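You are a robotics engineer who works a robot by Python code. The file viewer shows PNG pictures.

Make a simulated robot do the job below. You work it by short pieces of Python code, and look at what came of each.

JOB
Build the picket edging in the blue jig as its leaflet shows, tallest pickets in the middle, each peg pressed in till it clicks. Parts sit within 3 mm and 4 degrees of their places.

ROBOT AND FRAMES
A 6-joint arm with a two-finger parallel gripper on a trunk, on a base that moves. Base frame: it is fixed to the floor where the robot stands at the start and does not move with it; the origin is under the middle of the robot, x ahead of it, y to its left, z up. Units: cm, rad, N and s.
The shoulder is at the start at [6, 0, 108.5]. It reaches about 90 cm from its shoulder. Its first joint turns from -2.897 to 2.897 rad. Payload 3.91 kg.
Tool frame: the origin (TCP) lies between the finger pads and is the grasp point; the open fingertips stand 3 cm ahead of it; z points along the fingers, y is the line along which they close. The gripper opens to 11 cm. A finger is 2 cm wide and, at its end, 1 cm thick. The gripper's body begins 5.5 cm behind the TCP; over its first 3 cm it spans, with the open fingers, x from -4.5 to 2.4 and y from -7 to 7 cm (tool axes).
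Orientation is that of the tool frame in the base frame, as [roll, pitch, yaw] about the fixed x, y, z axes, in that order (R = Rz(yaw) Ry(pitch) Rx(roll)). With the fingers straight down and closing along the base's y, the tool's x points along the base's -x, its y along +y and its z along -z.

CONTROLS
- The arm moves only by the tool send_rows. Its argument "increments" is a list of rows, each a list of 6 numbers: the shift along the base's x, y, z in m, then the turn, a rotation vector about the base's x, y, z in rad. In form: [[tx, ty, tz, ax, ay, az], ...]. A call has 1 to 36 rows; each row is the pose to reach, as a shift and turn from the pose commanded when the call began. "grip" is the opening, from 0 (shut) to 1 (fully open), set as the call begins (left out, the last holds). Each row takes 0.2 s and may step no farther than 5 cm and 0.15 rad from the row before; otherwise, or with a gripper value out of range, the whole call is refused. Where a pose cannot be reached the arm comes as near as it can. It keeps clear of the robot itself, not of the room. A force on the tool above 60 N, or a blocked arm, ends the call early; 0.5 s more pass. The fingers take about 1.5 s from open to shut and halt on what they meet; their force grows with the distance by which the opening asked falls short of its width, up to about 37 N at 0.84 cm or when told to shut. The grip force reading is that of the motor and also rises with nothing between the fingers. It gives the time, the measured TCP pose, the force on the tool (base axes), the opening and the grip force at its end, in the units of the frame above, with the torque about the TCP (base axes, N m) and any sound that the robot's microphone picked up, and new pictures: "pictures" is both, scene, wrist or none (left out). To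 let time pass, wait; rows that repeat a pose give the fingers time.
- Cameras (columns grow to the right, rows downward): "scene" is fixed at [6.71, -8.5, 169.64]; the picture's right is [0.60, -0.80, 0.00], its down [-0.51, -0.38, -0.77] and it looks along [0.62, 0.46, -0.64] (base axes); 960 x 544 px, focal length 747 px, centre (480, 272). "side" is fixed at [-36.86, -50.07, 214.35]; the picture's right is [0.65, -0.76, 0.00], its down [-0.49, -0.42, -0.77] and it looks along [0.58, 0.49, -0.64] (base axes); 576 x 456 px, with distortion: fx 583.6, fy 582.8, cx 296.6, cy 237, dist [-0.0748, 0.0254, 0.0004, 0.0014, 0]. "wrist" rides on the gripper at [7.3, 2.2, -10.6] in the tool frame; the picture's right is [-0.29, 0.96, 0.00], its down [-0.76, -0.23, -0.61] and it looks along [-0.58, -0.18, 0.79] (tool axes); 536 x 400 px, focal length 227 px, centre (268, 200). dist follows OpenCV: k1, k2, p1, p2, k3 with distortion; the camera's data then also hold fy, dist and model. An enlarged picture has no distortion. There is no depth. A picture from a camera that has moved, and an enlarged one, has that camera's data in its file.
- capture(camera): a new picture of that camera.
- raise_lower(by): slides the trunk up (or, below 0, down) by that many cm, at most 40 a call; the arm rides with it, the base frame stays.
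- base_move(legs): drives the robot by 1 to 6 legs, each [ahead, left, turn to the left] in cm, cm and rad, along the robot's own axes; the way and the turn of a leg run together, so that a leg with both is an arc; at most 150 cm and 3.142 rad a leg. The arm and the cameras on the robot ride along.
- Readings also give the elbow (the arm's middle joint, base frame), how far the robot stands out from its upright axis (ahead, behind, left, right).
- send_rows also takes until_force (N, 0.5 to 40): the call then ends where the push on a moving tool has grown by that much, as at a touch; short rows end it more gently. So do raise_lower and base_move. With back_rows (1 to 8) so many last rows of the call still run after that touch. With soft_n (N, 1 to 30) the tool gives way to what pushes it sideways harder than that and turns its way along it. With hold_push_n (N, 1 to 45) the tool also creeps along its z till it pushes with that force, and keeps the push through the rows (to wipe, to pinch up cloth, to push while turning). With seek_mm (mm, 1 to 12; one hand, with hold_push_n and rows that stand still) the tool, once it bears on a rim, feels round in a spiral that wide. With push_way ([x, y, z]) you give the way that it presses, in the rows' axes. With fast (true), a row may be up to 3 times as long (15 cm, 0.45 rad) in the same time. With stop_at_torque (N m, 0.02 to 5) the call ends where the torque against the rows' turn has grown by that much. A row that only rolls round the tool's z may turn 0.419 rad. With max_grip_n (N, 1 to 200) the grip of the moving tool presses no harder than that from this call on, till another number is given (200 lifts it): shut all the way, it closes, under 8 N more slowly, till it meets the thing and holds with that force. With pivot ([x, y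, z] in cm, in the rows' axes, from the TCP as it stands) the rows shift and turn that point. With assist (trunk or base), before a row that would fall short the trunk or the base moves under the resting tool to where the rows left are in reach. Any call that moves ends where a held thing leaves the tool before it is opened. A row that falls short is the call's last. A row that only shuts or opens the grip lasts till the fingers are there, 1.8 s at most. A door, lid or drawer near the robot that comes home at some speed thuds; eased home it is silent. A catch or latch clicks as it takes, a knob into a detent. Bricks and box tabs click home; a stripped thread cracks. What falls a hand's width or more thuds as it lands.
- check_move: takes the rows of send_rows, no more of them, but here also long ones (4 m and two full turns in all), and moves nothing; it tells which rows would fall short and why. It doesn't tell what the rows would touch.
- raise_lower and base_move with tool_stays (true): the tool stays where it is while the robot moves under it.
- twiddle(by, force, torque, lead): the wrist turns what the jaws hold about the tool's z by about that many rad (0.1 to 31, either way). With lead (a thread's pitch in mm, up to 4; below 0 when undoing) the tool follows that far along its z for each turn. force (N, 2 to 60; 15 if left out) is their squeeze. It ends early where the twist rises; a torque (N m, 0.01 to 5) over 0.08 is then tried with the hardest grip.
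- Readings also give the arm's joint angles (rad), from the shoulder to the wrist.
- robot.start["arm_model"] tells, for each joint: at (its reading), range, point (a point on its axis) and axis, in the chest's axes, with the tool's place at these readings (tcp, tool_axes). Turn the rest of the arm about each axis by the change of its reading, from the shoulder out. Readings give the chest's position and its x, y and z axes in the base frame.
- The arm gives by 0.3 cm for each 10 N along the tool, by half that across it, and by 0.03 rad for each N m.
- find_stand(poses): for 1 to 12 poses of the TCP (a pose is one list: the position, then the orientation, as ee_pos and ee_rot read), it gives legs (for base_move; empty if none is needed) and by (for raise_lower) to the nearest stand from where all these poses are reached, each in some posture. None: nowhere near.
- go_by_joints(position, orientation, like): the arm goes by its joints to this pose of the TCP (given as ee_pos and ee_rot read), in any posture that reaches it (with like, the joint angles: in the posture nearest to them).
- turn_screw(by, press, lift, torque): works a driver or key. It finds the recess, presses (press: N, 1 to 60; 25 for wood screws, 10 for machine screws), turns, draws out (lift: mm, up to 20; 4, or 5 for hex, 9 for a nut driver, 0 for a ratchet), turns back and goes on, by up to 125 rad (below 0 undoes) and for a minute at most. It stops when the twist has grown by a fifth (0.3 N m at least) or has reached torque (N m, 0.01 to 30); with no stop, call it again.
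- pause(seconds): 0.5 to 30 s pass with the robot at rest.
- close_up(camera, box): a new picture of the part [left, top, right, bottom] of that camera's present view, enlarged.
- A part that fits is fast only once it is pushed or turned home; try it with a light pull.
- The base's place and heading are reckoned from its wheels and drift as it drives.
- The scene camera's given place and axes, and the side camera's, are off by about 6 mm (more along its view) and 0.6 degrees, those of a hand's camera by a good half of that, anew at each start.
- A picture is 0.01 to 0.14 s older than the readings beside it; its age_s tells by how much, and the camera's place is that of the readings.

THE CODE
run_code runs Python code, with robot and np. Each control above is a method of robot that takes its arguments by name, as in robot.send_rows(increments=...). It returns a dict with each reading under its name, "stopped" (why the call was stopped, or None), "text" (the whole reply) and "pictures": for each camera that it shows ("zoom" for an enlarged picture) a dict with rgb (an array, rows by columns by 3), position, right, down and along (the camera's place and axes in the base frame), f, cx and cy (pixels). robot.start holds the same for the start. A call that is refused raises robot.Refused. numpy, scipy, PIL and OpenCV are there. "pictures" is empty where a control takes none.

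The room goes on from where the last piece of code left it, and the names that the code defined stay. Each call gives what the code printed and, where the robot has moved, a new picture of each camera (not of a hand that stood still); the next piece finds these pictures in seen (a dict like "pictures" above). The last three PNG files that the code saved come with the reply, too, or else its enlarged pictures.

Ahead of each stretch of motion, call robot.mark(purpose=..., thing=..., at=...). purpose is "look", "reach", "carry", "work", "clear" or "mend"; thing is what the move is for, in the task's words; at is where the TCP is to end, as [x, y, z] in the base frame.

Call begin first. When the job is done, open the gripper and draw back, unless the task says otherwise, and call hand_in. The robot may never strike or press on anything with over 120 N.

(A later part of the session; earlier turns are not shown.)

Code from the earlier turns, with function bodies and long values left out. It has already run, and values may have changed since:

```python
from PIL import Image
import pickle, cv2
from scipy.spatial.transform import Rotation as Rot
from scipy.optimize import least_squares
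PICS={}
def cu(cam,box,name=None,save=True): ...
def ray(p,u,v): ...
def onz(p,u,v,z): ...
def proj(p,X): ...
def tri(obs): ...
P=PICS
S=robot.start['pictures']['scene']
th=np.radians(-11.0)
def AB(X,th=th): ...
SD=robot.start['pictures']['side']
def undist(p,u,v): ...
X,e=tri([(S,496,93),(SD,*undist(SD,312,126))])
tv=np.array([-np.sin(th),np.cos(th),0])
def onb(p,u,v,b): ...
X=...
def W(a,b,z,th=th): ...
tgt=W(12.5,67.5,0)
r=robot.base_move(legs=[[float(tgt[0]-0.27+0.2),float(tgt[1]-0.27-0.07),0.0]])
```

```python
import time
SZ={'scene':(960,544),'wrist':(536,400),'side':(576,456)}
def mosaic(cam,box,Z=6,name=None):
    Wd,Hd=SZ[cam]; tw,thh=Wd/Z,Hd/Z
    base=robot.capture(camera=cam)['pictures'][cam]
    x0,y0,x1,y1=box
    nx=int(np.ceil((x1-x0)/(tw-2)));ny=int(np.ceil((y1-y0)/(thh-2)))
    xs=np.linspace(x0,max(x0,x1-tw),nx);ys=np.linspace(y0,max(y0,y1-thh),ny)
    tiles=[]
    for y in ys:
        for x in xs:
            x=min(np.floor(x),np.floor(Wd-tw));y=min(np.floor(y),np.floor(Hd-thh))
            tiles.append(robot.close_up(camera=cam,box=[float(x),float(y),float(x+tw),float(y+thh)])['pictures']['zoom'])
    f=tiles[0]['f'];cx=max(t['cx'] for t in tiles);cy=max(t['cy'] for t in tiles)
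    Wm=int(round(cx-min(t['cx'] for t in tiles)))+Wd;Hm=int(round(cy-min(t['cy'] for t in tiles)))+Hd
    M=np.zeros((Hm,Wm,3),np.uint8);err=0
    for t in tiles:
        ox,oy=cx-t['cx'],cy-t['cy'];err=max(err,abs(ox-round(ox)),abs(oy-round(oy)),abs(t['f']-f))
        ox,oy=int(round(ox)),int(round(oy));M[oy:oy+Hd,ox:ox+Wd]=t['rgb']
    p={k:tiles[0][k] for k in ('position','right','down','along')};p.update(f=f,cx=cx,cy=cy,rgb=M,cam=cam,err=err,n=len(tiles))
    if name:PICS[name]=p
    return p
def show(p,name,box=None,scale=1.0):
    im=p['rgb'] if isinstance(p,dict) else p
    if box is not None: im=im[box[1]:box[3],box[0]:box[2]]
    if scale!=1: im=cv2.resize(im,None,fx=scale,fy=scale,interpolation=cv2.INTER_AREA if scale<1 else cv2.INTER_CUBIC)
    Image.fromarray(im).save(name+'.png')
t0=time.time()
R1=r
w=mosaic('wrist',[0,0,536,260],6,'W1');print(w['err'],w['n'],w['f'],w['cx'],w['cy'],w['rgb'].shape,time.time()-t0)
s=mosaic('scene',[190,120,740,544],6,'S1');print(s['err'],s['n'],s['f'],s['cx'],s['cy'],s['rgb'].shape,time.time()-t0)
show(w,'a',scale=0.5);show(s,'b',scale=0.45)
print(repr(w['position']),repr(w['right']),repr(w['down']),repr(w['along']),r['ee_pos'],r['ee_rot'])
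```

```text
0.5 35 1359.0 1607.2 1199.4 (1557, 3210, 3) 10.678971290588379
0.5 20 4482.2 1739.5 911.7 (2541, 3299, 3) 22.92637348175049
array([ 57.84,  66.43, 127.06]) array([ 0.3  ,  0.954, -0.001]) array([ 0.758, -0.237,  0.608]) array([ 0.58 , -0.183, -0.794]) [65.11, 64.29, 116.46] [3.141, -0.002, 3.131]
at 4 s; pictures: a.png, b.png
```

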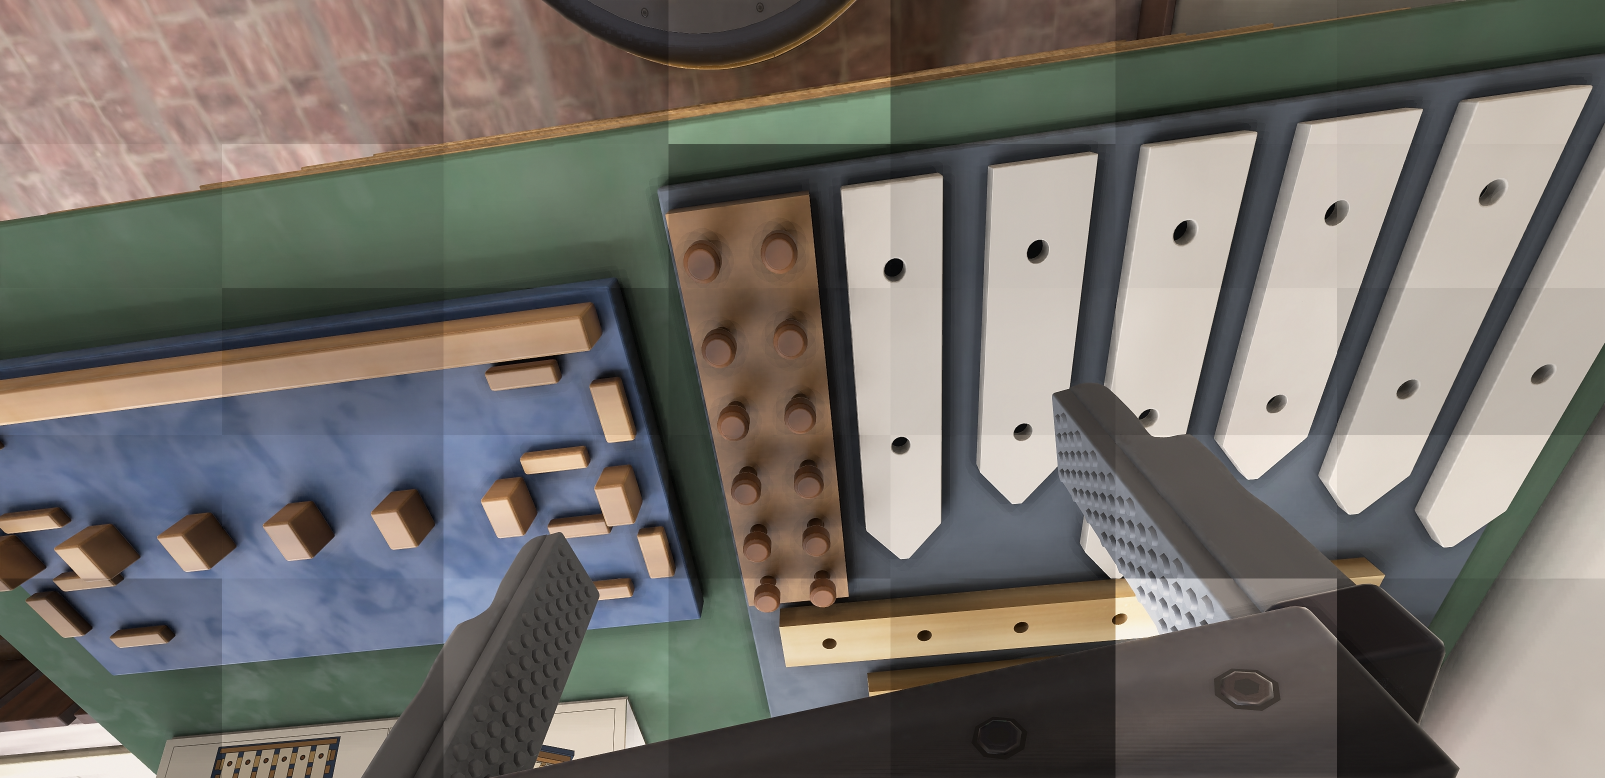

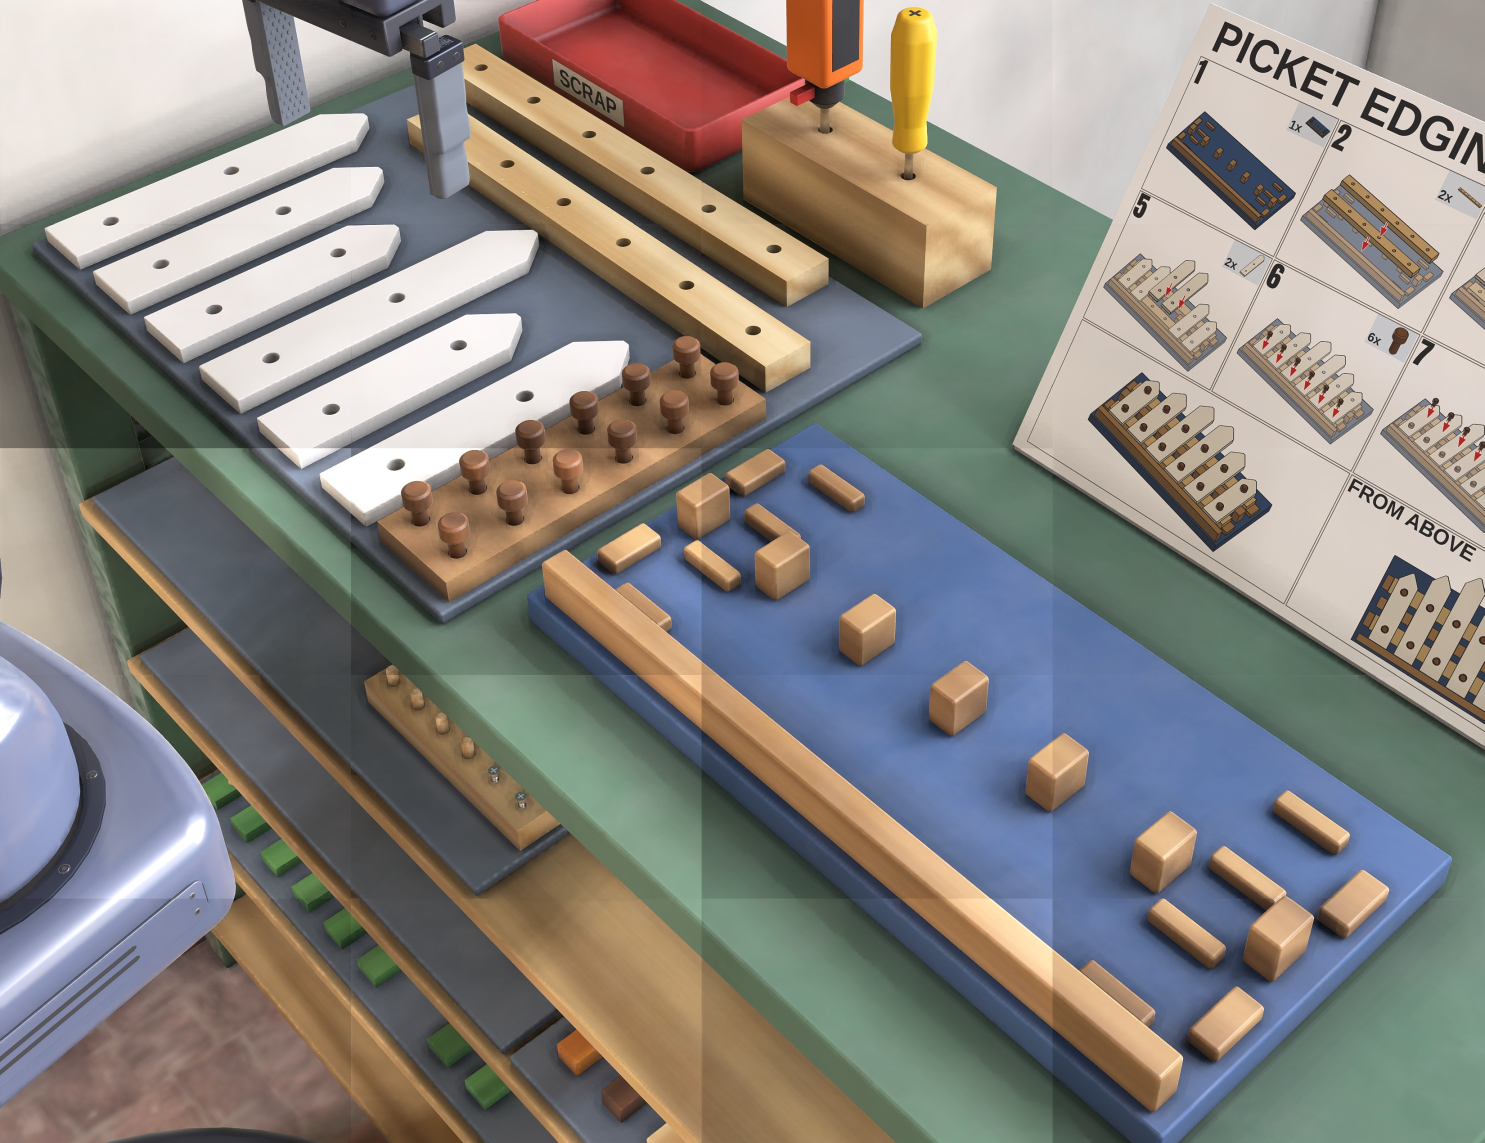

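```python
from scipy.ndimage import map_coordinates, gaussian_filter
def mosaic(cam,box,Z=6,name=None):
    Wd,Hd=SZ[cam]; tw,thh=Wd/Z,Hd/Z
    x0,y0,x1,y1=box
    x0=max(0,x0);y0=max(0,y0);x1=min(Wd,x1);y1=min(Hd,y1)
    nx=max(1,int(np.ceil((x1-x0-tw)/(tw-4)))+1);ny=max(1,int(np.ceil((y1-y0-thh)/(thh-4)))+1)
    xs=np.linspace(x0,max(x0,x1-tw),nx);ys=np.linspace(y0,max(y0,y1-thh),ny)
    tiles=[]
    for y in ys:
        for x in xs:
            x=min(np.floor(x),np.floor(Wd-tw));y=min(np.floor(y),np.floor(Hd-thh))
            tiles.append(robot.close_up(camera=cam,box=[float(x),float(y),float(x+tw),float(y+thh)])['pictures']['zoom'])
    f=tiles[0]['f'];cx=max(t['cx'] for t in tiles);cy=max(t['cy'] for t in tiles)
    Wm=int(round(cx-min(t['cx'] for t in tiles)))+Wd;Hm=int(round(cy-min(t['cy'] for t in tiles)))+Hd
    M=np.zeros((Hm,Wm,3),np.float32);Wt=np.zeros((Hm,Wm),np.float32)
    wx=np.minimum(np.arange(Wd)+.5,Wd-.5-np.arange(Wd)).clip(0,24);wy=np.minimum(np.arange(Hd)+.5,Hd-.5-np.arange(Hd)).clip(0,24)
    w0=np.outer(wy,wx).astype(np.float32)
    for t in tiles:
        s=f/t['f'];ox,oy=cx-t['cx']*s,cy-t['cy']*s
        ix,iy=int(round(ox)),int(round(oy))
        im=cv2.warpAffine(t['rgb'].astype(np.float32),np.array([[s,0,ox-ix],[0,s,oy-iy]]),(Wd,Hd),flags=cv2.INTER_CUBIC,borderMode=cv2.BORDER_REPLICATE)
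        h=min(Hd,Hm-iy);w_=min(Wd,Wm-ix)
        M[iy:iy+h,ix:ix+w_]+=(im*w0[...,None])[:h,:w_];Wt[iy:iy+h,ix:ix+w_]+=w0[:h,:w_]
    M=(M/np.maximum(Wt,1e-6)[...,None]).clip(0,255).astype(np.uint8)
    p={k:tiles[0][k] for k in ('position','right','down','along')};p.update(f=f,cx=cx,cy=cy,rgb=M,cam=cam,n=len(tiles))
    if cam=='wrist': p['ee_pos']=np.array(LAST['ee_pos']);p['ee_rot']=np.array(LAST['ee_rot']);p['q']=np.array(LAST['joint angles'])
    if name:PICS[name]=p
    return p
LAST=R1
w=mosaic('wrist',[0,0,536,260],6,'W1')
s=mosaic('scene',[190,120,740,544],6,'S1')
print(w['cx'],w['cy'],s['cx'],s['cy'])
def gray(p):
    if 'g' not in p: p['g']=gaussian_filter(p['rgb'].astype(np.float32).mean(2),0.8)
    return p['g']
def samp(g,uv): return map_coordinates(g,[uv[...,1]-.5,uv[...,0]-.5],order=1,mode='nearest')
def hole(p,u,v,z,rad=0.5,it=3):
    # fit a circle in the horizontal plane z to the rim; returns centre pixel, radius, rms
    g=gray(p);C=onz(p,u,v,z);an=np.linspace(0,2*np.pi,72,endpoint=False);D=np.stack([np.cos(an),np.sin(an),0*an],1)
    for k in range(it):
        wdt=[0.3,0.15,0.08][min(k,2)]
        rr=np.linspace(rad+wdt,rad-wdt,61)
        I=samp(g,proj(p,C+rr[None,:,None]*D[:,None,:]))
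        out=I[:,:4].mean(1,keepdims=True)
        dI=-(np.diff(I,axis=1))
        dI=gaussian_filter(dI,(0,1.0))
        pts=[];ws=[]
        for i in range(len(an)):
            d=dI[i];m=d.max()
            c=[j for j in range(1,len(d)-1) if d[j]>=d[j-1] and d[j]>=d[j+1] and d[j]>0.3*m]
            if not c or m<=0: continue
            j=c[0];pts.append(C[:2]+D[i,:2]*(rr[j]+rr[j+1])/2);ws.append(1)
        pts=np.array(pts)
        res=least_squares(lambda x:np.linalg.norm(pts-x[:2],axis=1)-x[2],[C[0],C[1],rad],loss='cauchy',f_scale=0.015)
        C=np.array([res.x[0],res.x[1],z]);rad=res.x[2]
    uv=proj(p,C)
    return uv,rad,float(np.median(abs(res.fun))),C
def contact(items,name,half=45,sc=2):
    tiles=[]
    for p,uv,poly,lab in items:
        x0,y0=int(uv[0])-half,int(uv[1])-half
        im=cv2.getRectSubPix(p['rgb'],(2*half,2*half),(x0+half-.5,y0+half-.5))
        im=cv2.resize(im,None,fx=sc,fy=sc,interpolation=cv2.INTER_CUBIC)
        if poly is not None:
            for q in poly: cv2.circle(im,(int((q[0]-x0)*sc),int((q[1]-y0)*sc)),1,(255,0,0),-1)
        cv2.putText(im,lab,(2,12),0,0.45,(0,255,0),1)
        tiles.append(im)
    n=8;
    while len(tiles)%n: tiles.append(np.zeros_like(tiles[0]))
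    Image.fromarray(np.vstack([np.hstack(tiles[i:i+n]) for i in range(0,len(tiles),n)])).save(name+'.png')
def circ(p,C,rad,n=24):
    an=np.linspace(0,2*np.pi,n,endpoint=False);return proj(p,C+rad*np.stack([np.cos(an),np.sin(an),0*an],1))
OBS={}   # (pic,point)->uv
Sh={'k0f':(396,464),'k0t':(525,396),'k1f':(331,409),'k1t':(458,345),'k2f':(271,358),'k2t':(397,297),'k3f':(214,309),'k3t':(338,253),'k4f':(161,264),'k4t':(283,210),'k5f':(111,221),'k5t':(232,170),
'rA0':(753,330),'rA1':(686,285),'rA2':(623,242),'rA3':(564,202),'rA4':(507,163),'rB0':(774,249),'rB1':(709,208),'rB2':(647,170),'rB3':(589,134),'rB4':(533,100),'rB5':(481,67)}
Wh={'k0f':(895,269),'k0t':(901,445),'k1f':(1038,251),'k1t':(1023,431),'k2f':(1184,232),'k3f':(1337,212),'k3t':(1276,404),'k4f':(1493,192),'k4t':(1407,389),'k5t':(1542,374),'rA0':(829,643),'rA1':(924,635),'rA2':(1021,627),'rA3':(1119,619)}
items=[]
for pn,H,sc in (('S1',Sh,0.45),('W1',Wh,0.5)):
    for n,(u,v) in H.items():
        uv,rad,e,C=hole(P[pn],u/sc,v/sc,91.6 if n[0]=='k' else 92.4)
        OBS[pn,n]=uv;items.append((P[pn],uv,circ(P[pn],C,rad),pn+n));print(pn,n,AB(C),round(rad,3),round(e,3))
contact(items,'a')
```

```text
1607.2 1199.4 1739.5 911.7
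S1 k0f [51.092 73.575 91.6  ] 0.528 0.007
S1 k0t [60.444 73.558 91.6  ] 0.539 0.013
S1 k1f [51.061 80.424 91.6  ] 0.524 0.009
S1 k1t [60.398 80.393 91.6  ] 0.522 0.007
S1 k2f [51.019 87.231 91.6  ] 0.546 0.01
S1 k2t [60.342 87.18  91.6  ] 0.533 0.013
S1 k3f [50.981 94.036 91.6  ] 0.523 0.009
S1 k3t [60.295 94.002 91.6  ] 0.522 0.009
S1 k4f [ 50.934 100.795  91.6  ] 0.538 0.017
S1 k4t [ 60.243 100.763  91.6  ] 0.533 0.014
S1 k5f [ 50.9   107.576  91.6  ] 0.542 0.017
S1 k5t [ 60.188 107.518  91.6  ] 0.527 0.015
S1 rA0 [74.406 68.279 92.4  ] 0.494 0.006
S1 rA1 [74.397 74.758 92.4  ] 0.494 0.005
S1 rA2 [74.393 81.226 92.4  ] 0.494 0.005
S1 rA3 [74.39 87.68 92.4 ] 0.491 0.006
S1 rA4 [74.382 94.121 92.4  ] 0.492 0.006
S1 rB0 [81.289 73.935 92.4  ] 0.494 0.005
S1 rB1 [81.19  80.403 92.4  ] 0.493 0.006
S1 rB2 [81.089 86.855 92.4  ] 0.493 0.006
S1 rB3 [80.986 93.294 92.4  ] 0.49 0.007
S1 rB4 [80.886 99.716 92.4  ] 0.492 0.008
S1 rB5 [ 80.787 106.127  92.4  ] 0.49 0.008
W1 k0f [51.815 79.734 91.6  ] 0.524 0.01
W1 k0t [60.886 79.79  91.6  ] 0.526 0.006
W1 k1f [51.757 86.474 91.6  ] 0.512 0.004
W1 k1t [60.84  86.519 91.6  ] 0.512 0.005
W1 k2f [51.718 93.168 91.6  ] 0.53 0.013
W1 k3f [51.658 99.9   91.6  ] 0.514 0.007
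W1 k3t [60.733 99.936 91.6  ] 0.515 0.007
W1 k4f [ 51.62  106.578  91.6  ] 0.524 0.015
W1 k4t [ 60.671 106.61   91.6  ] 0.522 0.012
W1 k5t [ 60.624 113.297  91.6  ] 0.519 0.017
W1 rA0 [74.416 74.555 92.4  ] 0.481 0.004
W1 rA1 [74.411 80.938 92.4  ] 0.48 0.004
W1 rA2 [74.408 87.308 92.4  ] 0.479 0.005
W1 rA3 [74.408 93.676 92.4  ] 0.483 0.007
at 4 s; pictures: a.png
```

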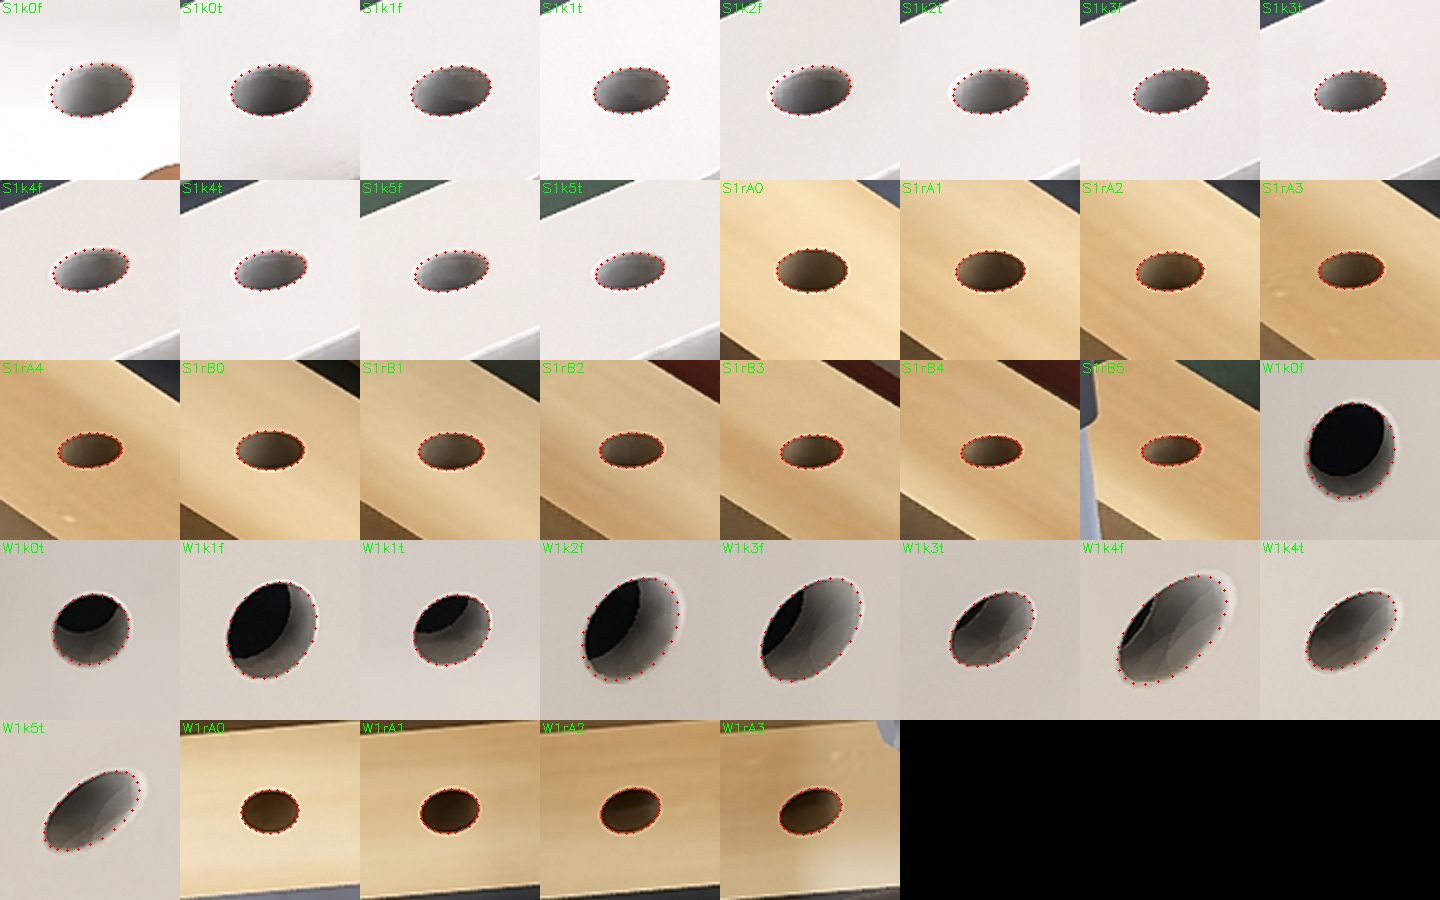

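```python
def Rtool(rot): return Rot.from_euler('xyz',rot).as_matrix()
def T2B(r,X): return np.array(r['ee_pos'])+np.array(X,float)@Rtool(r['ee_rot']).T
s2=mosaic('scene',[225,20,385,200],6,'S1g')
im=s2['rgb'].copy()
G=5.485
tips=np.array([[x,y,3] for y in (-G-1,-G,G,G+1) for x in (-1,1)])
for q in proj(s2,T2B(R1,tips)): cv2.circle(im,tuple(int(t) for t in q),3,(255,0,0),-1)
show(im,'a')
im=w['rgb'].copy()
for q in proj(w,T2B(R1,tips)): cv2.circle(im,tuple(int(t) for t in q),3,(255,0,0),-1)
show(im,'b',[700,1000,1300,1557],1.5);show(im,'c',[2050,700,2900,1400],1.3)
print(proj(w,T2B(R1,tips)),proj(s2,T2B(R1,tips)))
```

```text
[[1149.752 1198.148]
 [1067.047 1068.87 ]
 [1221.695 1179.796]
 [1143.377 1047.711]
 [2122.432  950.024]
 [2109.016  780.029]
 [2216.283  926.083]
 [2210.704  751.841]] [[754.77  955.71 ]
 [692.086 993.869]
 [723.736 941.361]
 [660.965 979.175]
 [400.726 792.021]
 [337.247 826.335]
 [372.782 779.102]
 [309.259 813.121]]
at 4 s; pictures: a.png, b.png, c.png
```

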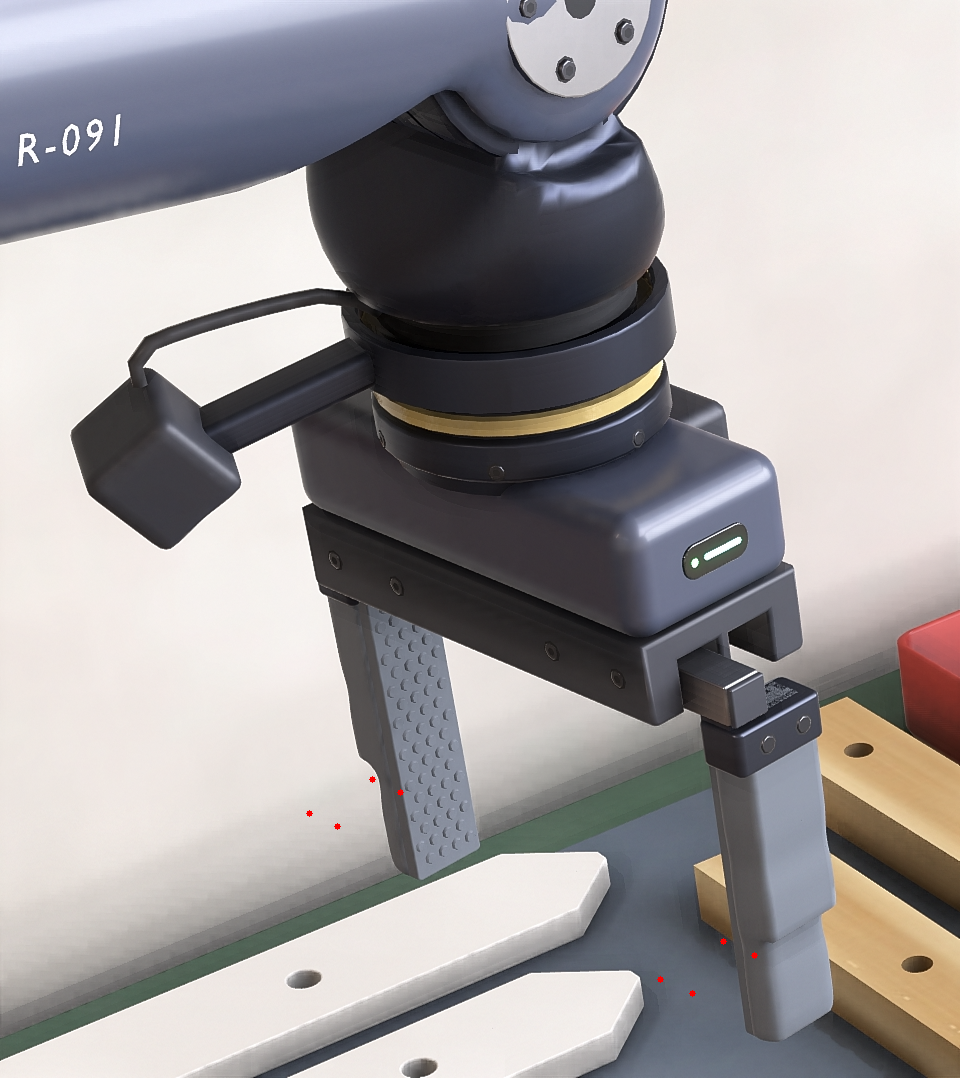

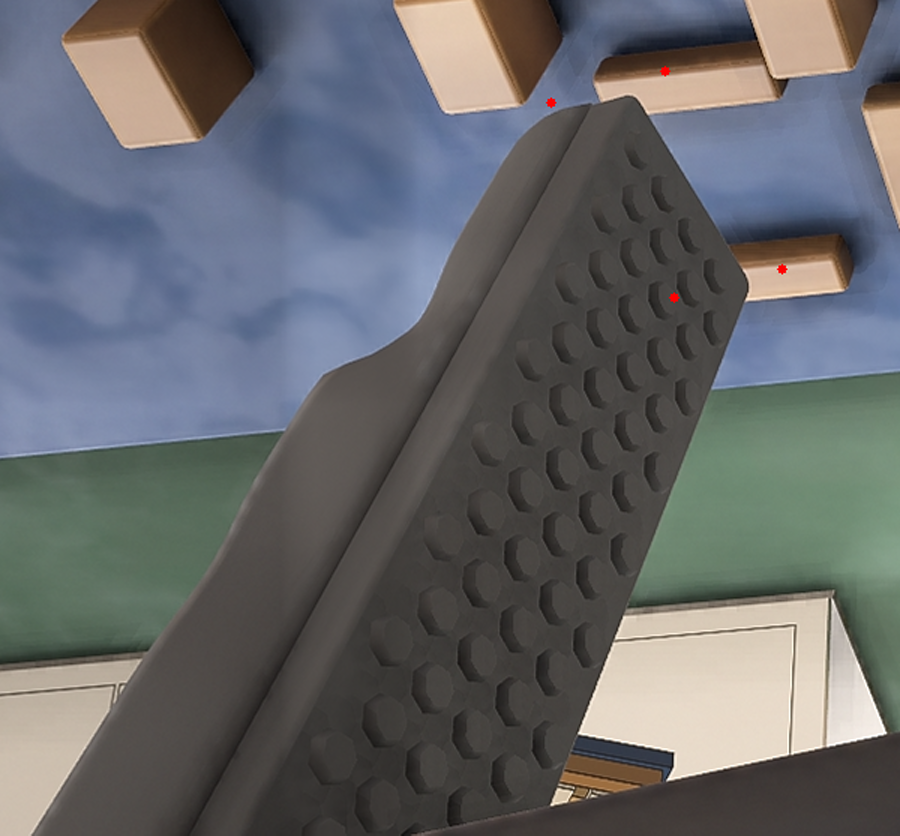

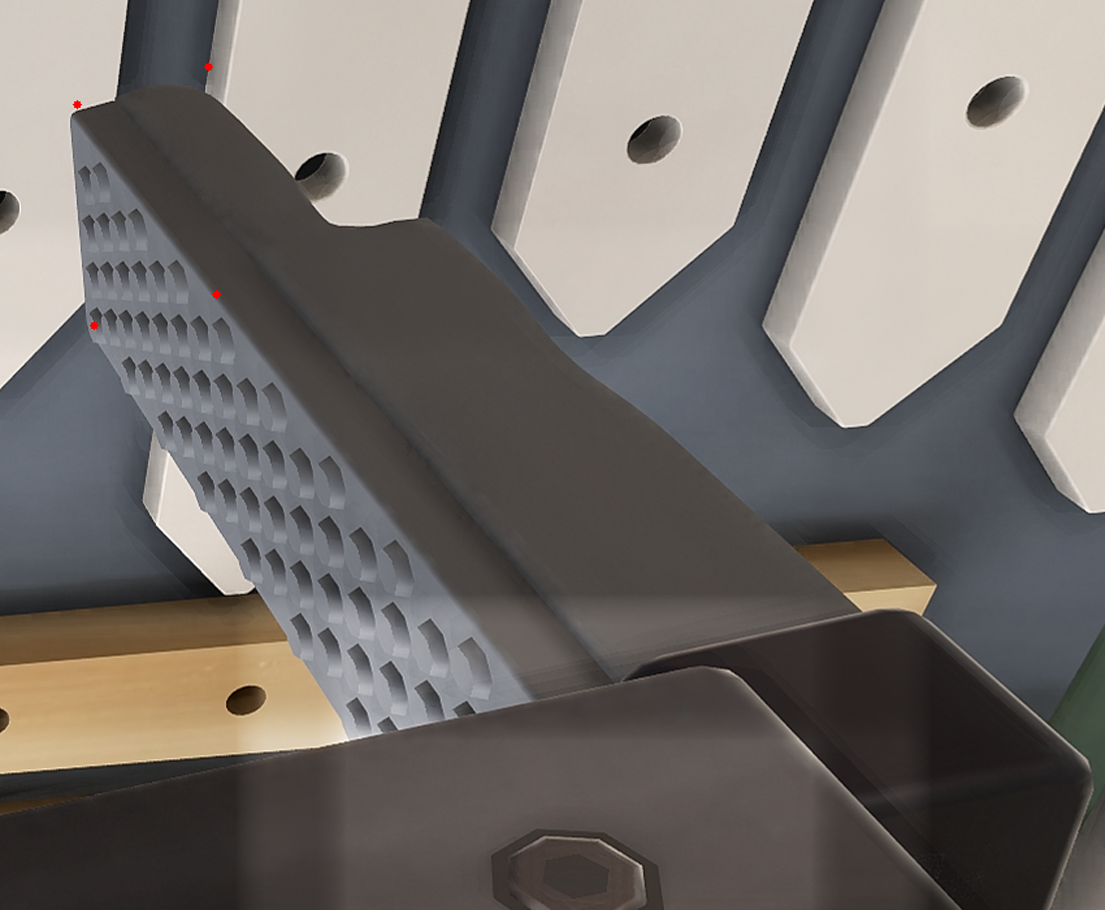

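```python
def Rc(p):
    M=np.stack([p['right'],p['down'],p['along']],1).astype(float);U,_,Vt=np.linalg.svd(M);return U@Vt
def mount(p):
    Rt=Rtool(p['ee_rot']);return Rt.T@(np.array(p['position'])-p['ee_pos']),Rt.T@Rc(p)
w0=dict(robot.start['pictures']['wrist']);w0['ee_pos']=np.array(robot.start['ee_pos']);w0['ee_rot']=robot.start['ee_rot']
print(mount(w0),mount(w))
MT=(mount(w0)[0]+mount(w)[0])/2;MR=Rot.from_matrix([mount(w0)[1],mount(w)[1]]).mean().as_matrix()
CAL={'scene':np.zeros(6),'wrist':np.zeros(6),'side':np.zeros(6)};VIEW={}
def corr(p,cal=None,view=None):
    cal=CAL[p['cam']] if cal is None else cal
    R=Rc(p);o=np.array(p['position'],float)
    if p['cam']=='wrist':
        o=o+R@cal[:3];R=R@Rot.from_rotvec(cal[3:]).as_matrix()
        if view is not None:
            Q=Rot.from_rotvec(view[3:]).as_matrix();c=p['ee_pos'];o=c+Q@(o-c)+view[:3];R=Q@R
    else:
        o=o+cal[:3];R=Rot.from_rotvec(cal[3:]).as_matrix()@R
    q=dict(p);q.update(position=o,right=R[:,0],down=R[:,1],along=R[:,2]);return q
def C_(n,view=True):
    gray(P[n]);return corr(P[n],view=VIEW.get(n) if view else None)
def toolpose(p):
    Rt=Rc(p)@MR.T;return np.array(p['position'])-Rt@MT,Rt
# tool-frame observations: (pic, wrist pic giving the tool pose, tool xyz, uv, sigma px)
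TOBS=[('W1','W1',[1,-G,3],(1120,1062.7),4),('W1','W1',[-1,-G,3],(1199.3,1191.3),4),('W1','W1',[1,G,3],(2103.8,787.7),4),('W1','W1',[-1,G,3],(2117.7,957.7),4),
('S1g','W1',[1,G,3],(420,880),3),('S1g','W1',[-1,G,3],(481,847),3),('S1g','W1',[1,-G,3],(748,1034),4)]
PTS={};GZ={}
def grp(n): return n[0] if n[0] in 'krpHK' else None
def BA(verbose=True):
    names=sorted({n for _,n in OBS if sum(1 for k in OBS if k[1]==n)>=2 or grp(n)})
    views=sorted({pn for pn,_ in OBS if P[pn]['cam']=='wrist'})
    groups=sorted({grp(n) for n in names if grp(n)})
    for n in names:
        if n not in PTS:
            pn=[k[0] for k in OBS if k[1]==n][-1];PTS[n]=onz(C_(pn),*OBS[pn,n],GZ.get(grp(n),91.))
    x0=np.concatenate([CAL['scene'],CAL['wrist']]+[VIEW.get(v,np.zeros(6)) for v in views]+[[GZ.get(g,91.) for g in groups]]+[PTS[n] for n in names])
    idx={n:i for i,n in enumerate(names)}
    pics=sorted({pn for pn,_ in OBS}|{t[0] for t in TOBS})
    by={pn:[n for n in names if (pn,n) in OBS] for pn in pics}
    uvs={pn:np.array([OBS[pn,n] for n in by[pn]]) for pn in pics}
    gi=[(idx[n],groups.index(grp(n))) for n in names if grp(n)];gi=np.array(gi)
    def unp(x):
        k=12+6*len(views);return x[:6],x[6:12],{v:x[12+6*i:18+6*i] for i,v in enumerate(views)},x[k:k+len(groups)],x[k+len(groups):].reshape(-1,3)
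    def fun(x,rep=False):
        cs,cw,vw,gz,X=unp(x);out=[]
        cams={pn:corr(P[pn],cs if P[pn]['cam']=='scene' else cw,vw.get(pn)) for pn in pics}
        for pn in pics:
            if by[pn]:
                XX=X[[idx[n] for n in by[pn]]];e=proj(cams[pn],XX)-uvs[pn]
                d=(XX-cams[pn]['position'])@cams[pn]['along'];e=e*(d/cams[pn]['f'])[:,None]
                out.append((e/0.015).ravel())
                if rep: print(pn,len(e),'rms mm',(10*np.sqrt((e**2).mean())).round(2),'max',(10*abs(e).max()).round(2),by[pn][abs(e).max(1).argmax()])
        for pn,wn,Xt,uv,sg in TOBS:
            o,Rt=toolpose(P[wn]);Xw=o+Rt@np.array(Xt,float)
            if wn in vw: Xw=P[wn]['ee_pos']+Rot.from_rotvec(vw[wn][3:]).apply(Xw-P[wn]['ee_pos'])+vw[wn][:3]
            e=proj(cams[pn],Xw)-uv;out.append(e/sg)
            if rep and verbose>1: print('tool',pn,Xt,e)
        out.append((X[gi[:,0],2]-gz[gi[:,1]])/0.01)
        out.append(cs/np.array([3,3,.6,.01,.01,.03]));out.append(cw/np.array([.3,.3,.3,.006,.006,.006]))
        for v in views: out.append(vw[v]/np.array([.03,.03,.03,.0012,.0012,.0012]))
        return np.concatenate(out)
    res=least_squares(fun,x0,loss='soft_l1',f_scale=2.0,x_scale='jac')
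    cs,cw,vw,gz,X=unp(res.x);CAL['scene']=cs;CAL['wrist']=cw;VIEW.update(vw);GZ.update(zip(groups,gz));PTS.update(zip(names,X))
    sd=np.sqrt(np.diag(np.linalg.inv(res.jac.T@res.jac)));s_=unp(sd)
    if verbose:
        fun(res.x,True);print('scene',cs,'+-',s_[0]);print('wrist',cw,'+-',s_[1]);print('z',{g:round(z,3) for g,z in GZ.items()},s_[3])
        for v in views: print(v,vw[v][:3],vw[v][3:]*1000)
BA(2)
for n in sorted(PTS): print(n,PTS[n],AB(PTS[n]))
```

```text
(array([  7.218,   2.248, -10.719]), array([[-0.288, -0.762, -0.58 ],
       [ 0.958, -0.229, -0.175],
       [ 0.   , -0.606,  0.796]])) (array([  7.313,   2.069, -10.584]), array([[-0.289, -0.759, -0.583],
       [ 0.957, -0.229, -0.177],
       [ 0.001, -0.61 ,  0.793]]))
S1 23 rms mm 0.02 max 0.07 k2f
W1 14 rms mm 0.02 max 0.05 k2f
tool W1 [1, -5.485, 3] [ 0.161 -2.92 ]
tool W1 [-1, -5.485, 3] [2.262 2.042]
tool W1 [1, 5.485, 3] [-1.293 -1.393]
tool W1 [-1, 5.485, 3] [-0.93   1.244]
tool S1g [1, 5.485, 3] [-0.489  0.633]
tool S1g [-1, 5.485, 3] [ 1.818 -1.254]
tool S1g [1, -5.485, 3] [-1.982 -0.576]
scene [ 0.132  1.349 -0.432  0.012 -0.003  0.007] +- [0.474 0.486 0.319 0.001 0.002 0.004]
wrist [ 0.032 -0.203  0.328 -0.002  0.001  0.002] +- [0.052 0.055 0.056 0.003 0.003 0.003]
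z {'k': np.float64(88.432), 'r': np.float64(89.423)} [0.196 0.195]
W1 [-0.    -0.     0.001] [ 0.046 -0.088  0.   ]
k0f [66.862 68.615 88.432] [52.541 80.112 88.432]
k0t [76.495 66.795 88.432] [62.345 80.164 88.432]
k1f [68.208 75.768 88.432] [52.498 87.39  88.432]
k1t [77.847 73.938 88.432] [62.309 87.433 88.432]
k2f [69.553 82.881 88.433] [52.461 94.63  88.433]
k2t [79.179 81.042 88.432] [62.261 94.661 88.432]
k3f [70.896 90.034 88.432] [ 52.414 101.908  88.432]
k3t [80.533 88.202 88.432] [ 62.223 101.948  88.432]
k4f [72.238 97.137 88.432] [ 52.376 109.136  88.432]
k4t [81.864 95.308 88.432] [ 62.174 109.178  88.432]
k5f [ 73.584 104.282  88.432] [ 52.334 116.407  88.432]
k5t [ 83.207 102.429  88.432] [ 62.134 116.424  88.432]
rA0 [89.646 58.47  89.424] [76.842 74.501 89.424]
rA1 [90.975 65.212 89.422] [76.86  81.373 89.422]
rA2 [92.304 71.948 89.422] [76.88  88.238 89.422]
rA3 [93.636 78.685 89.422] [76.902 95.106 89.422]
rA4 [94.964 85.42  89.423] [ 76.921 101.971  89.423]
rB0 [97.901 63.028 89.423] [84.076 80.55  89.423]
rB1 [99.142 69.781 89.423] [84.005 87.416 89.423]
rB2 [100.379  76.531  89.423] [83.932 94.278 89.423]
rB3 [101.614  83.282  89.423] [ 83.856 101.14   89.423]
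rB4 [102.851  90.027  89.423] [ 83.784 107.998  89.423]
rB5 [104.09   96.776  89.423] [ 83.712 114.859  89.423]
at 4 s; pictures: none, as the robot has not moved
```

```python
rr=robot.capture(camera='wrist');print(rr.keys(),rr['text'])
print({a:b for a,b in rr['pictures']['wrist'].items() if a!='rgb'})
def ortho(p,z,a0,a1,b0,b1,ppc=25,th_=None):
    t=th if th_ is None else th_
    bb,aa=np.meshgrid(b1-(np.arange(int((b1-b0)*ppc))+.5)/ppc,a1-(np.arange(int((a1-a0)*ppc))+.5)/ppc)
    X=np.stack([aa*np.cos(t)-bb*np.sin(t),aa*np.sin(t)+bb*np.cos(t),0*aa+z],-1)
    uv=proj(p,X).astype(np.float32)
    return cv2.remap(p['rgb'],uv[...,0]-.5,uv[...,1]-.5,cv2.INTER_LINEAR)
Sc=C_('S1');Wc=C_('W1')
for n,su,wu in [('cornerBL',(815,424),(699,617)),('cornerBR',(1451,857),(115,675)),('blk1',(703,491),(617,506)),('blk2',(783,549),(506,515)),('blk3',(868,611),(394,527)),('blk4',(959,679),(289,538)),('stopL',(757,464),(657,556)),('stopLf',(629,540),(613,413))]:
    X,e=tri([(Sc,su[0]/.45,su[1]/.45),(Wc,wu[0]*2,wu[1]*2)]);print(n,AB(X),e)
for u,v in [(1058,753),(1164,831),(1279,920),(545,566),(565,551),(1182,1061),(1157,1079)]: print(AB(onz(Sc,u/.45,v/.45,91.4)))
for u,v in [(1354,897),(1227,1016),(1312,813),(1248,870),(1186,925),(1118,988),(836,481),(772,520),(712,558),(644,601)]: print(AB(onz(Sc,u/.45,v/.45,89.4)))
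```

```text
dict_keys(['stopped', 'text', 'taken', 'pictures']) taken
{'position': array([ 57.84,  66.43, 127.06]), 'right': array([ 0.3  ,  0.954, -0.001]), 'down': array([ 0.758, -0.237,  0.608]), 'along': array([ 0.58 , -0.183, -0.794]), 'f': 226.6, 'cx': 268.0, 'cy': 200.0, 'age_s': 0.095}
cornerBL [73.896 65.362 88.677] [0.026, 0.026]
cornerBR [74.398 19.523 88.666] [0.009, 0.009]
blk1 [62.92  63.027 91.257] [0.028, 0.028]
blk2 [62.909 56.197 91.258] [0.103, 0.103]
blk3 [62.854 49.276 91.477] [0.127, 0.127]
blk4 [62.906 42.488 91.44 ] [0.142, 0.142]
stopL [67.8   63.98  89.746] [0.102, 0.102]
stopLf [57.924 63.908 89.823] [0.068, 0.068]
[63.152 35.662 91.4  ]
[63.255 28.89  91.4  ]
[63.159 21.951 91.4  ]
[52.231 64.036 91.4  ]
[53.791 64.255 91.4  ]
[54.04  20.228 91.4  ]
[52.552 20.39  91.4  ]
[68.316 21.061 89.4  ]
[58.554 21.005 89.4  ]
[71.022 25.529 89.4  ]
[65.838 25.485 89.4  ]
[61.082 25.453 89.4  ]
[56.022 25.325 89.4  ]
[70.647 59.966 89.4  ]
[65.522 59.975 89.4  ]
[60.838 59.893 89.4  ]
[55.763 59.807 89.4  ]
at 4 s; pictures: none, as the robot has not moved
```

```python
from scipy.spatial import ConvexHull
def JX(J,loc):
    # J=(x,y,yaw,z); loc in jig coords (a,b,h)
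    loc=np.array(loc,float);c,s_=np.cos(J[2]),np.sin(J[2])
    return np.stack([J[0]+c*loc[...,0]-s_*loc[...,1],J[1]+s_*loc[...,0]+c*loc[...,1],J[3]+loc[...,2]],-1)
def XJ(J,X):
    X=np.array(X,float);c,s_=np.cos(J[2]),np.sin(J[2]);dx,dy=X[...,0]-J[0],X[...,1]-J[1]
    return np.stack([c*dx+s_*dy,-s_*dx+c*dy,X[...,2]-J[3]],-1)
JP0=dict(pitch=6.86,tl=2.6,tw=1.7,th=2.9,r=0.15,bar_a=-9.9,bar_w=1.6,bar_l=44.2,bar_h=2.9,
 e_a1=-4.9,e_a2=4.9,e_b=21.5,e_l=3.4,e_w=1.5,e_h=1.1,s_a1=-7.3,s_a2=-2.2,s_a3=2.5,s_a4=7.6,s_b=17.2,s_l=4.0,s_w=1.0,s_h=1.1)
def boxes(q):
    B=[(0,i*q['pitch'],q['tl'],q['tw'],q['th']) for i in range(-3,4)]
    B.append((q['bar_a'],0,q['bar_w'],q['bar_l'],q['bar_h']))
    for sg in (-1,1):
        for a in ('e_a1','e_a2'): B.append((q[a],sg*q['e_b'],q['e_l'],q['e_w'],q['e_h']))
        for a in ('s_a1','s_a2','s_a3','s_a4'): B.append((q[a],sg*q['s_b'],q['s_w'],q['s_l'],q['s_h']))
    return B
SG=np.array([[i,j,k] for i in(-1,1) for j in(-1,1) for k in(-1,1)],float)
def sdf_box(X,c,h,r):
    d=abs(X-c)-(h-r);return np.linalg.norm(np.maximum(d,0),axis=-1)+np.minimum(d.max(-1),0)-r
def raybox(o,D,c,h,r):
    # signed distance of rays (jig coords) to a rounded box silhouette
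    V=c+SG*(h-r);ax=(c-o)/np.linalg.norm(c-o);e1=np.cross(ax,[0,0,1.]);e1/=np.linalg.norm(e1);e2=np.cross(ax,e1)
    dep=(V-o)@ax;uv=np.stack([(V-o)@e1,(V-o)@e2],1)/dep[:,None]
    hv=ConvexHull(uv).vertices;A=V[hv]-o;B=np.roll(A,-1,0)
    N=np.cross(A,B);N/=np.linalg.norm(N,axis=1)[:,None];N*=-np.sign(N@(c-o))[:,None]
    E=B-A;L=np.linalg.norm(E,axis=1);E=E/L[:,None]
    de=D@E.T;da=D@A.T;ae=(A*E).sum(1)
    t=((da*de-ae)/(1-de**2)).clip(0,L)
    Pp=A[None]+t[...,None]*E[None];along=(Pp*D[:,None]).sum(-1)
    dist=np.linalg.norm(Pp-along[...,None]*D[:,None],axis=-1).min(1)
    inside=((D@N.T)<0).all(1)
    return np.where(inside,-dist,dist)-r
def tanedges(p,J,step=3):
    im=gaussian_filter(p['rgb'].astype(np.float32),(0.7,0.7,0));m=(im[...,0]-im[...,2])
    blue=(im[...,2]-im[...,0]>12)&(im[...,2]>im[...,1]+6);tan=(m>15)&(im[...,0]>im[...,1]+8)
    k=np.ones((9,9),np.uint8);near=(cv2.dilate(blue.astype(np.uint8),k)>0)&(cv2.dilate(tan.astype(np.uint8),k)>0)
    gy,gx=np.gradient(m);gm=np.hypot(gx,gy)
    e=near[:,:-1]&(m[:,:-1]*m[:,1:]<0);y,x=np.nonzero(e);p1=np.stack([x,y],1)
    e=near[:-1]&(m[:-1]*m[1:]<0);y,x=np.nonzero(e);p2=np.stack([x,y],1)
    pt=np.vstack([p1,p2])[::step]
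    n=np.stack([gx[pt[:,1],pt[:,0]],gy[pt[:,1],pt[:,0]]],1);n/=np.linalg.norm(n,axis=1)[:,None]+1e-9
    ts=np.linspace(-2.5,2.5,21);prof=samp(gm,pt[:,None,:]+.5+ts[None,:,None]*n[:,None,:])
    wt=np.maximum(prof-0.6*prof.max(1,keepdims=True),0);uv=pt+.5+((wt*ts).sum(1)/wt.sum(1))[:,None]*n
    return uv
def rays(p,uv):
    d=np.array(p['along'])+np.outer((uv[:,0]-p['cx'])/p['f'],p['right'])+np.outer((uv[:,1]-p['cy'])/p['f'],p['down'])
    return d/np.linalg.norm(d,axis=1)[:,None]
def jigres(J,q,cam,uv,assign=None):
    o=XJ(J,cam['position']);D=XJ(J,cam['position']+rays(cam,uv))-o
    B=boxes(q)
    if assign is None:
        return np.stack([raybox(o,D,np.array([a,b,h/2]),np.array([l,w_,h])/2,q['r']) for a,b,l,w_,h in B],1)
    out=np.zeros(len(uv))
    for i,(a,b,l,w_,h) in enumerate(B):
        m=assign==i
        if m.any(): out[m]=raybox(o,D[m],np.array([a,b,h/2]),np.array([l,w_,h])/2,q['r'])
    return out
J=np.array([*W(63.05,42.5,0)[:2],np.radians(-10.4),88.67]);JP=dict(JP0)
EDG={n:tanedges(P[n],J) for n in ('S1','W1')}
def fitjig(names,thr_list=(0.4,0.2,0.1,0.06),free=None):
    global J,JP
    keys=list(JP) if free is None else free
    for thr in thr_list:
        data=[]
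        for n in names:
            cam=C_(n);d=jigres(J,JP,cam,EDG[n]);a=d.argmin(1);m=abs(d.min(1))<thr;data.append((cam,EDG[n][m],a[m]))
        def fun(x):
            q=dict(JP);q.update(zip(keys,x[4:]));return np.concatenate([jigres(x[:4],q,*d) for d in data])
        res=least_squares(fun,np.concatenate([J,[JP[k] for k in keys]]),loss='cauchy',f_scale=thr/4,x_scale='jac',max_nfev=15)
        J=res.x[:4];JP.update(zip(keys,res.x[4:]));print(thr,[len(d[1]) for d in data],np.median(abs(res.fun)).round(4))
    return data
t0=time.time();data=fitjig(['S1','W1']);print(time.time()-t0)
print(J,np.degrees(J[2]),{k:round(float(v),3) for k,v in JP.items()})
def drawjig(cam,im):
    for a,b,l,w_,h in boxes(JP):
        V=proj(cam,JX(J,np.array([a,b,h/2])+SG*np.array([l,w_,h])/2))
        for i in range(8):
            for j in range(i):
                if abs(SG[i]-SG[j]).sum()==2: cv2.line(im,tuple(int(t*8-4) for t in V[i]),tuple(int(t*8-4) for t in V[j]),(0,255,0),1,cv2.LINE_AA,3)
    return im
show(drawjig(Sc,Sc['rgb'].copy()),'a',[1150,900,2200,1700],1.3);show(drawjig(Sc,Sc['rgb'].copy()),'b',[2300,1700,3299,2541],1.3);show(drawjig(Wc,Wc['rgb'].copy()),'c',[0,500,1450,1400],1)
```

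```text
0.4 [4726, 2906] 0.0036
0.2 [4726, 2906] 0.0035
0.1 [4726, 2903] 0.0034
0.06 [4726, 2899] 0.003
7.230652093887329
[69.907 29.562 -0.184 88.799] -10.536632813278514 {'pitch': 6.868, 'tl': 2.759, 'tw': 1.808, 'th': 2.762, 'r': 0.233, 'bar_a': -9.794, 'bar_w': 1.77, 'bar_l': 44.13, 'bar_h': 2.779, 'e_a1': -4.897, 'e_a2': 4.909, 'e_b': 21.511, 'e_l': 3.551, 'e_w': 1.709, 'e_h': 0.976, 's_a1': -7.481, 's_a2': -2.331, 's_a3': 2.327, 's_a4': 7.474, 's_b': 17.17, 's_l': 3.912, 's_w': 1.139, 's_h': 0.997}
at 4 s; pictures: a.png, b.png, c.png
```

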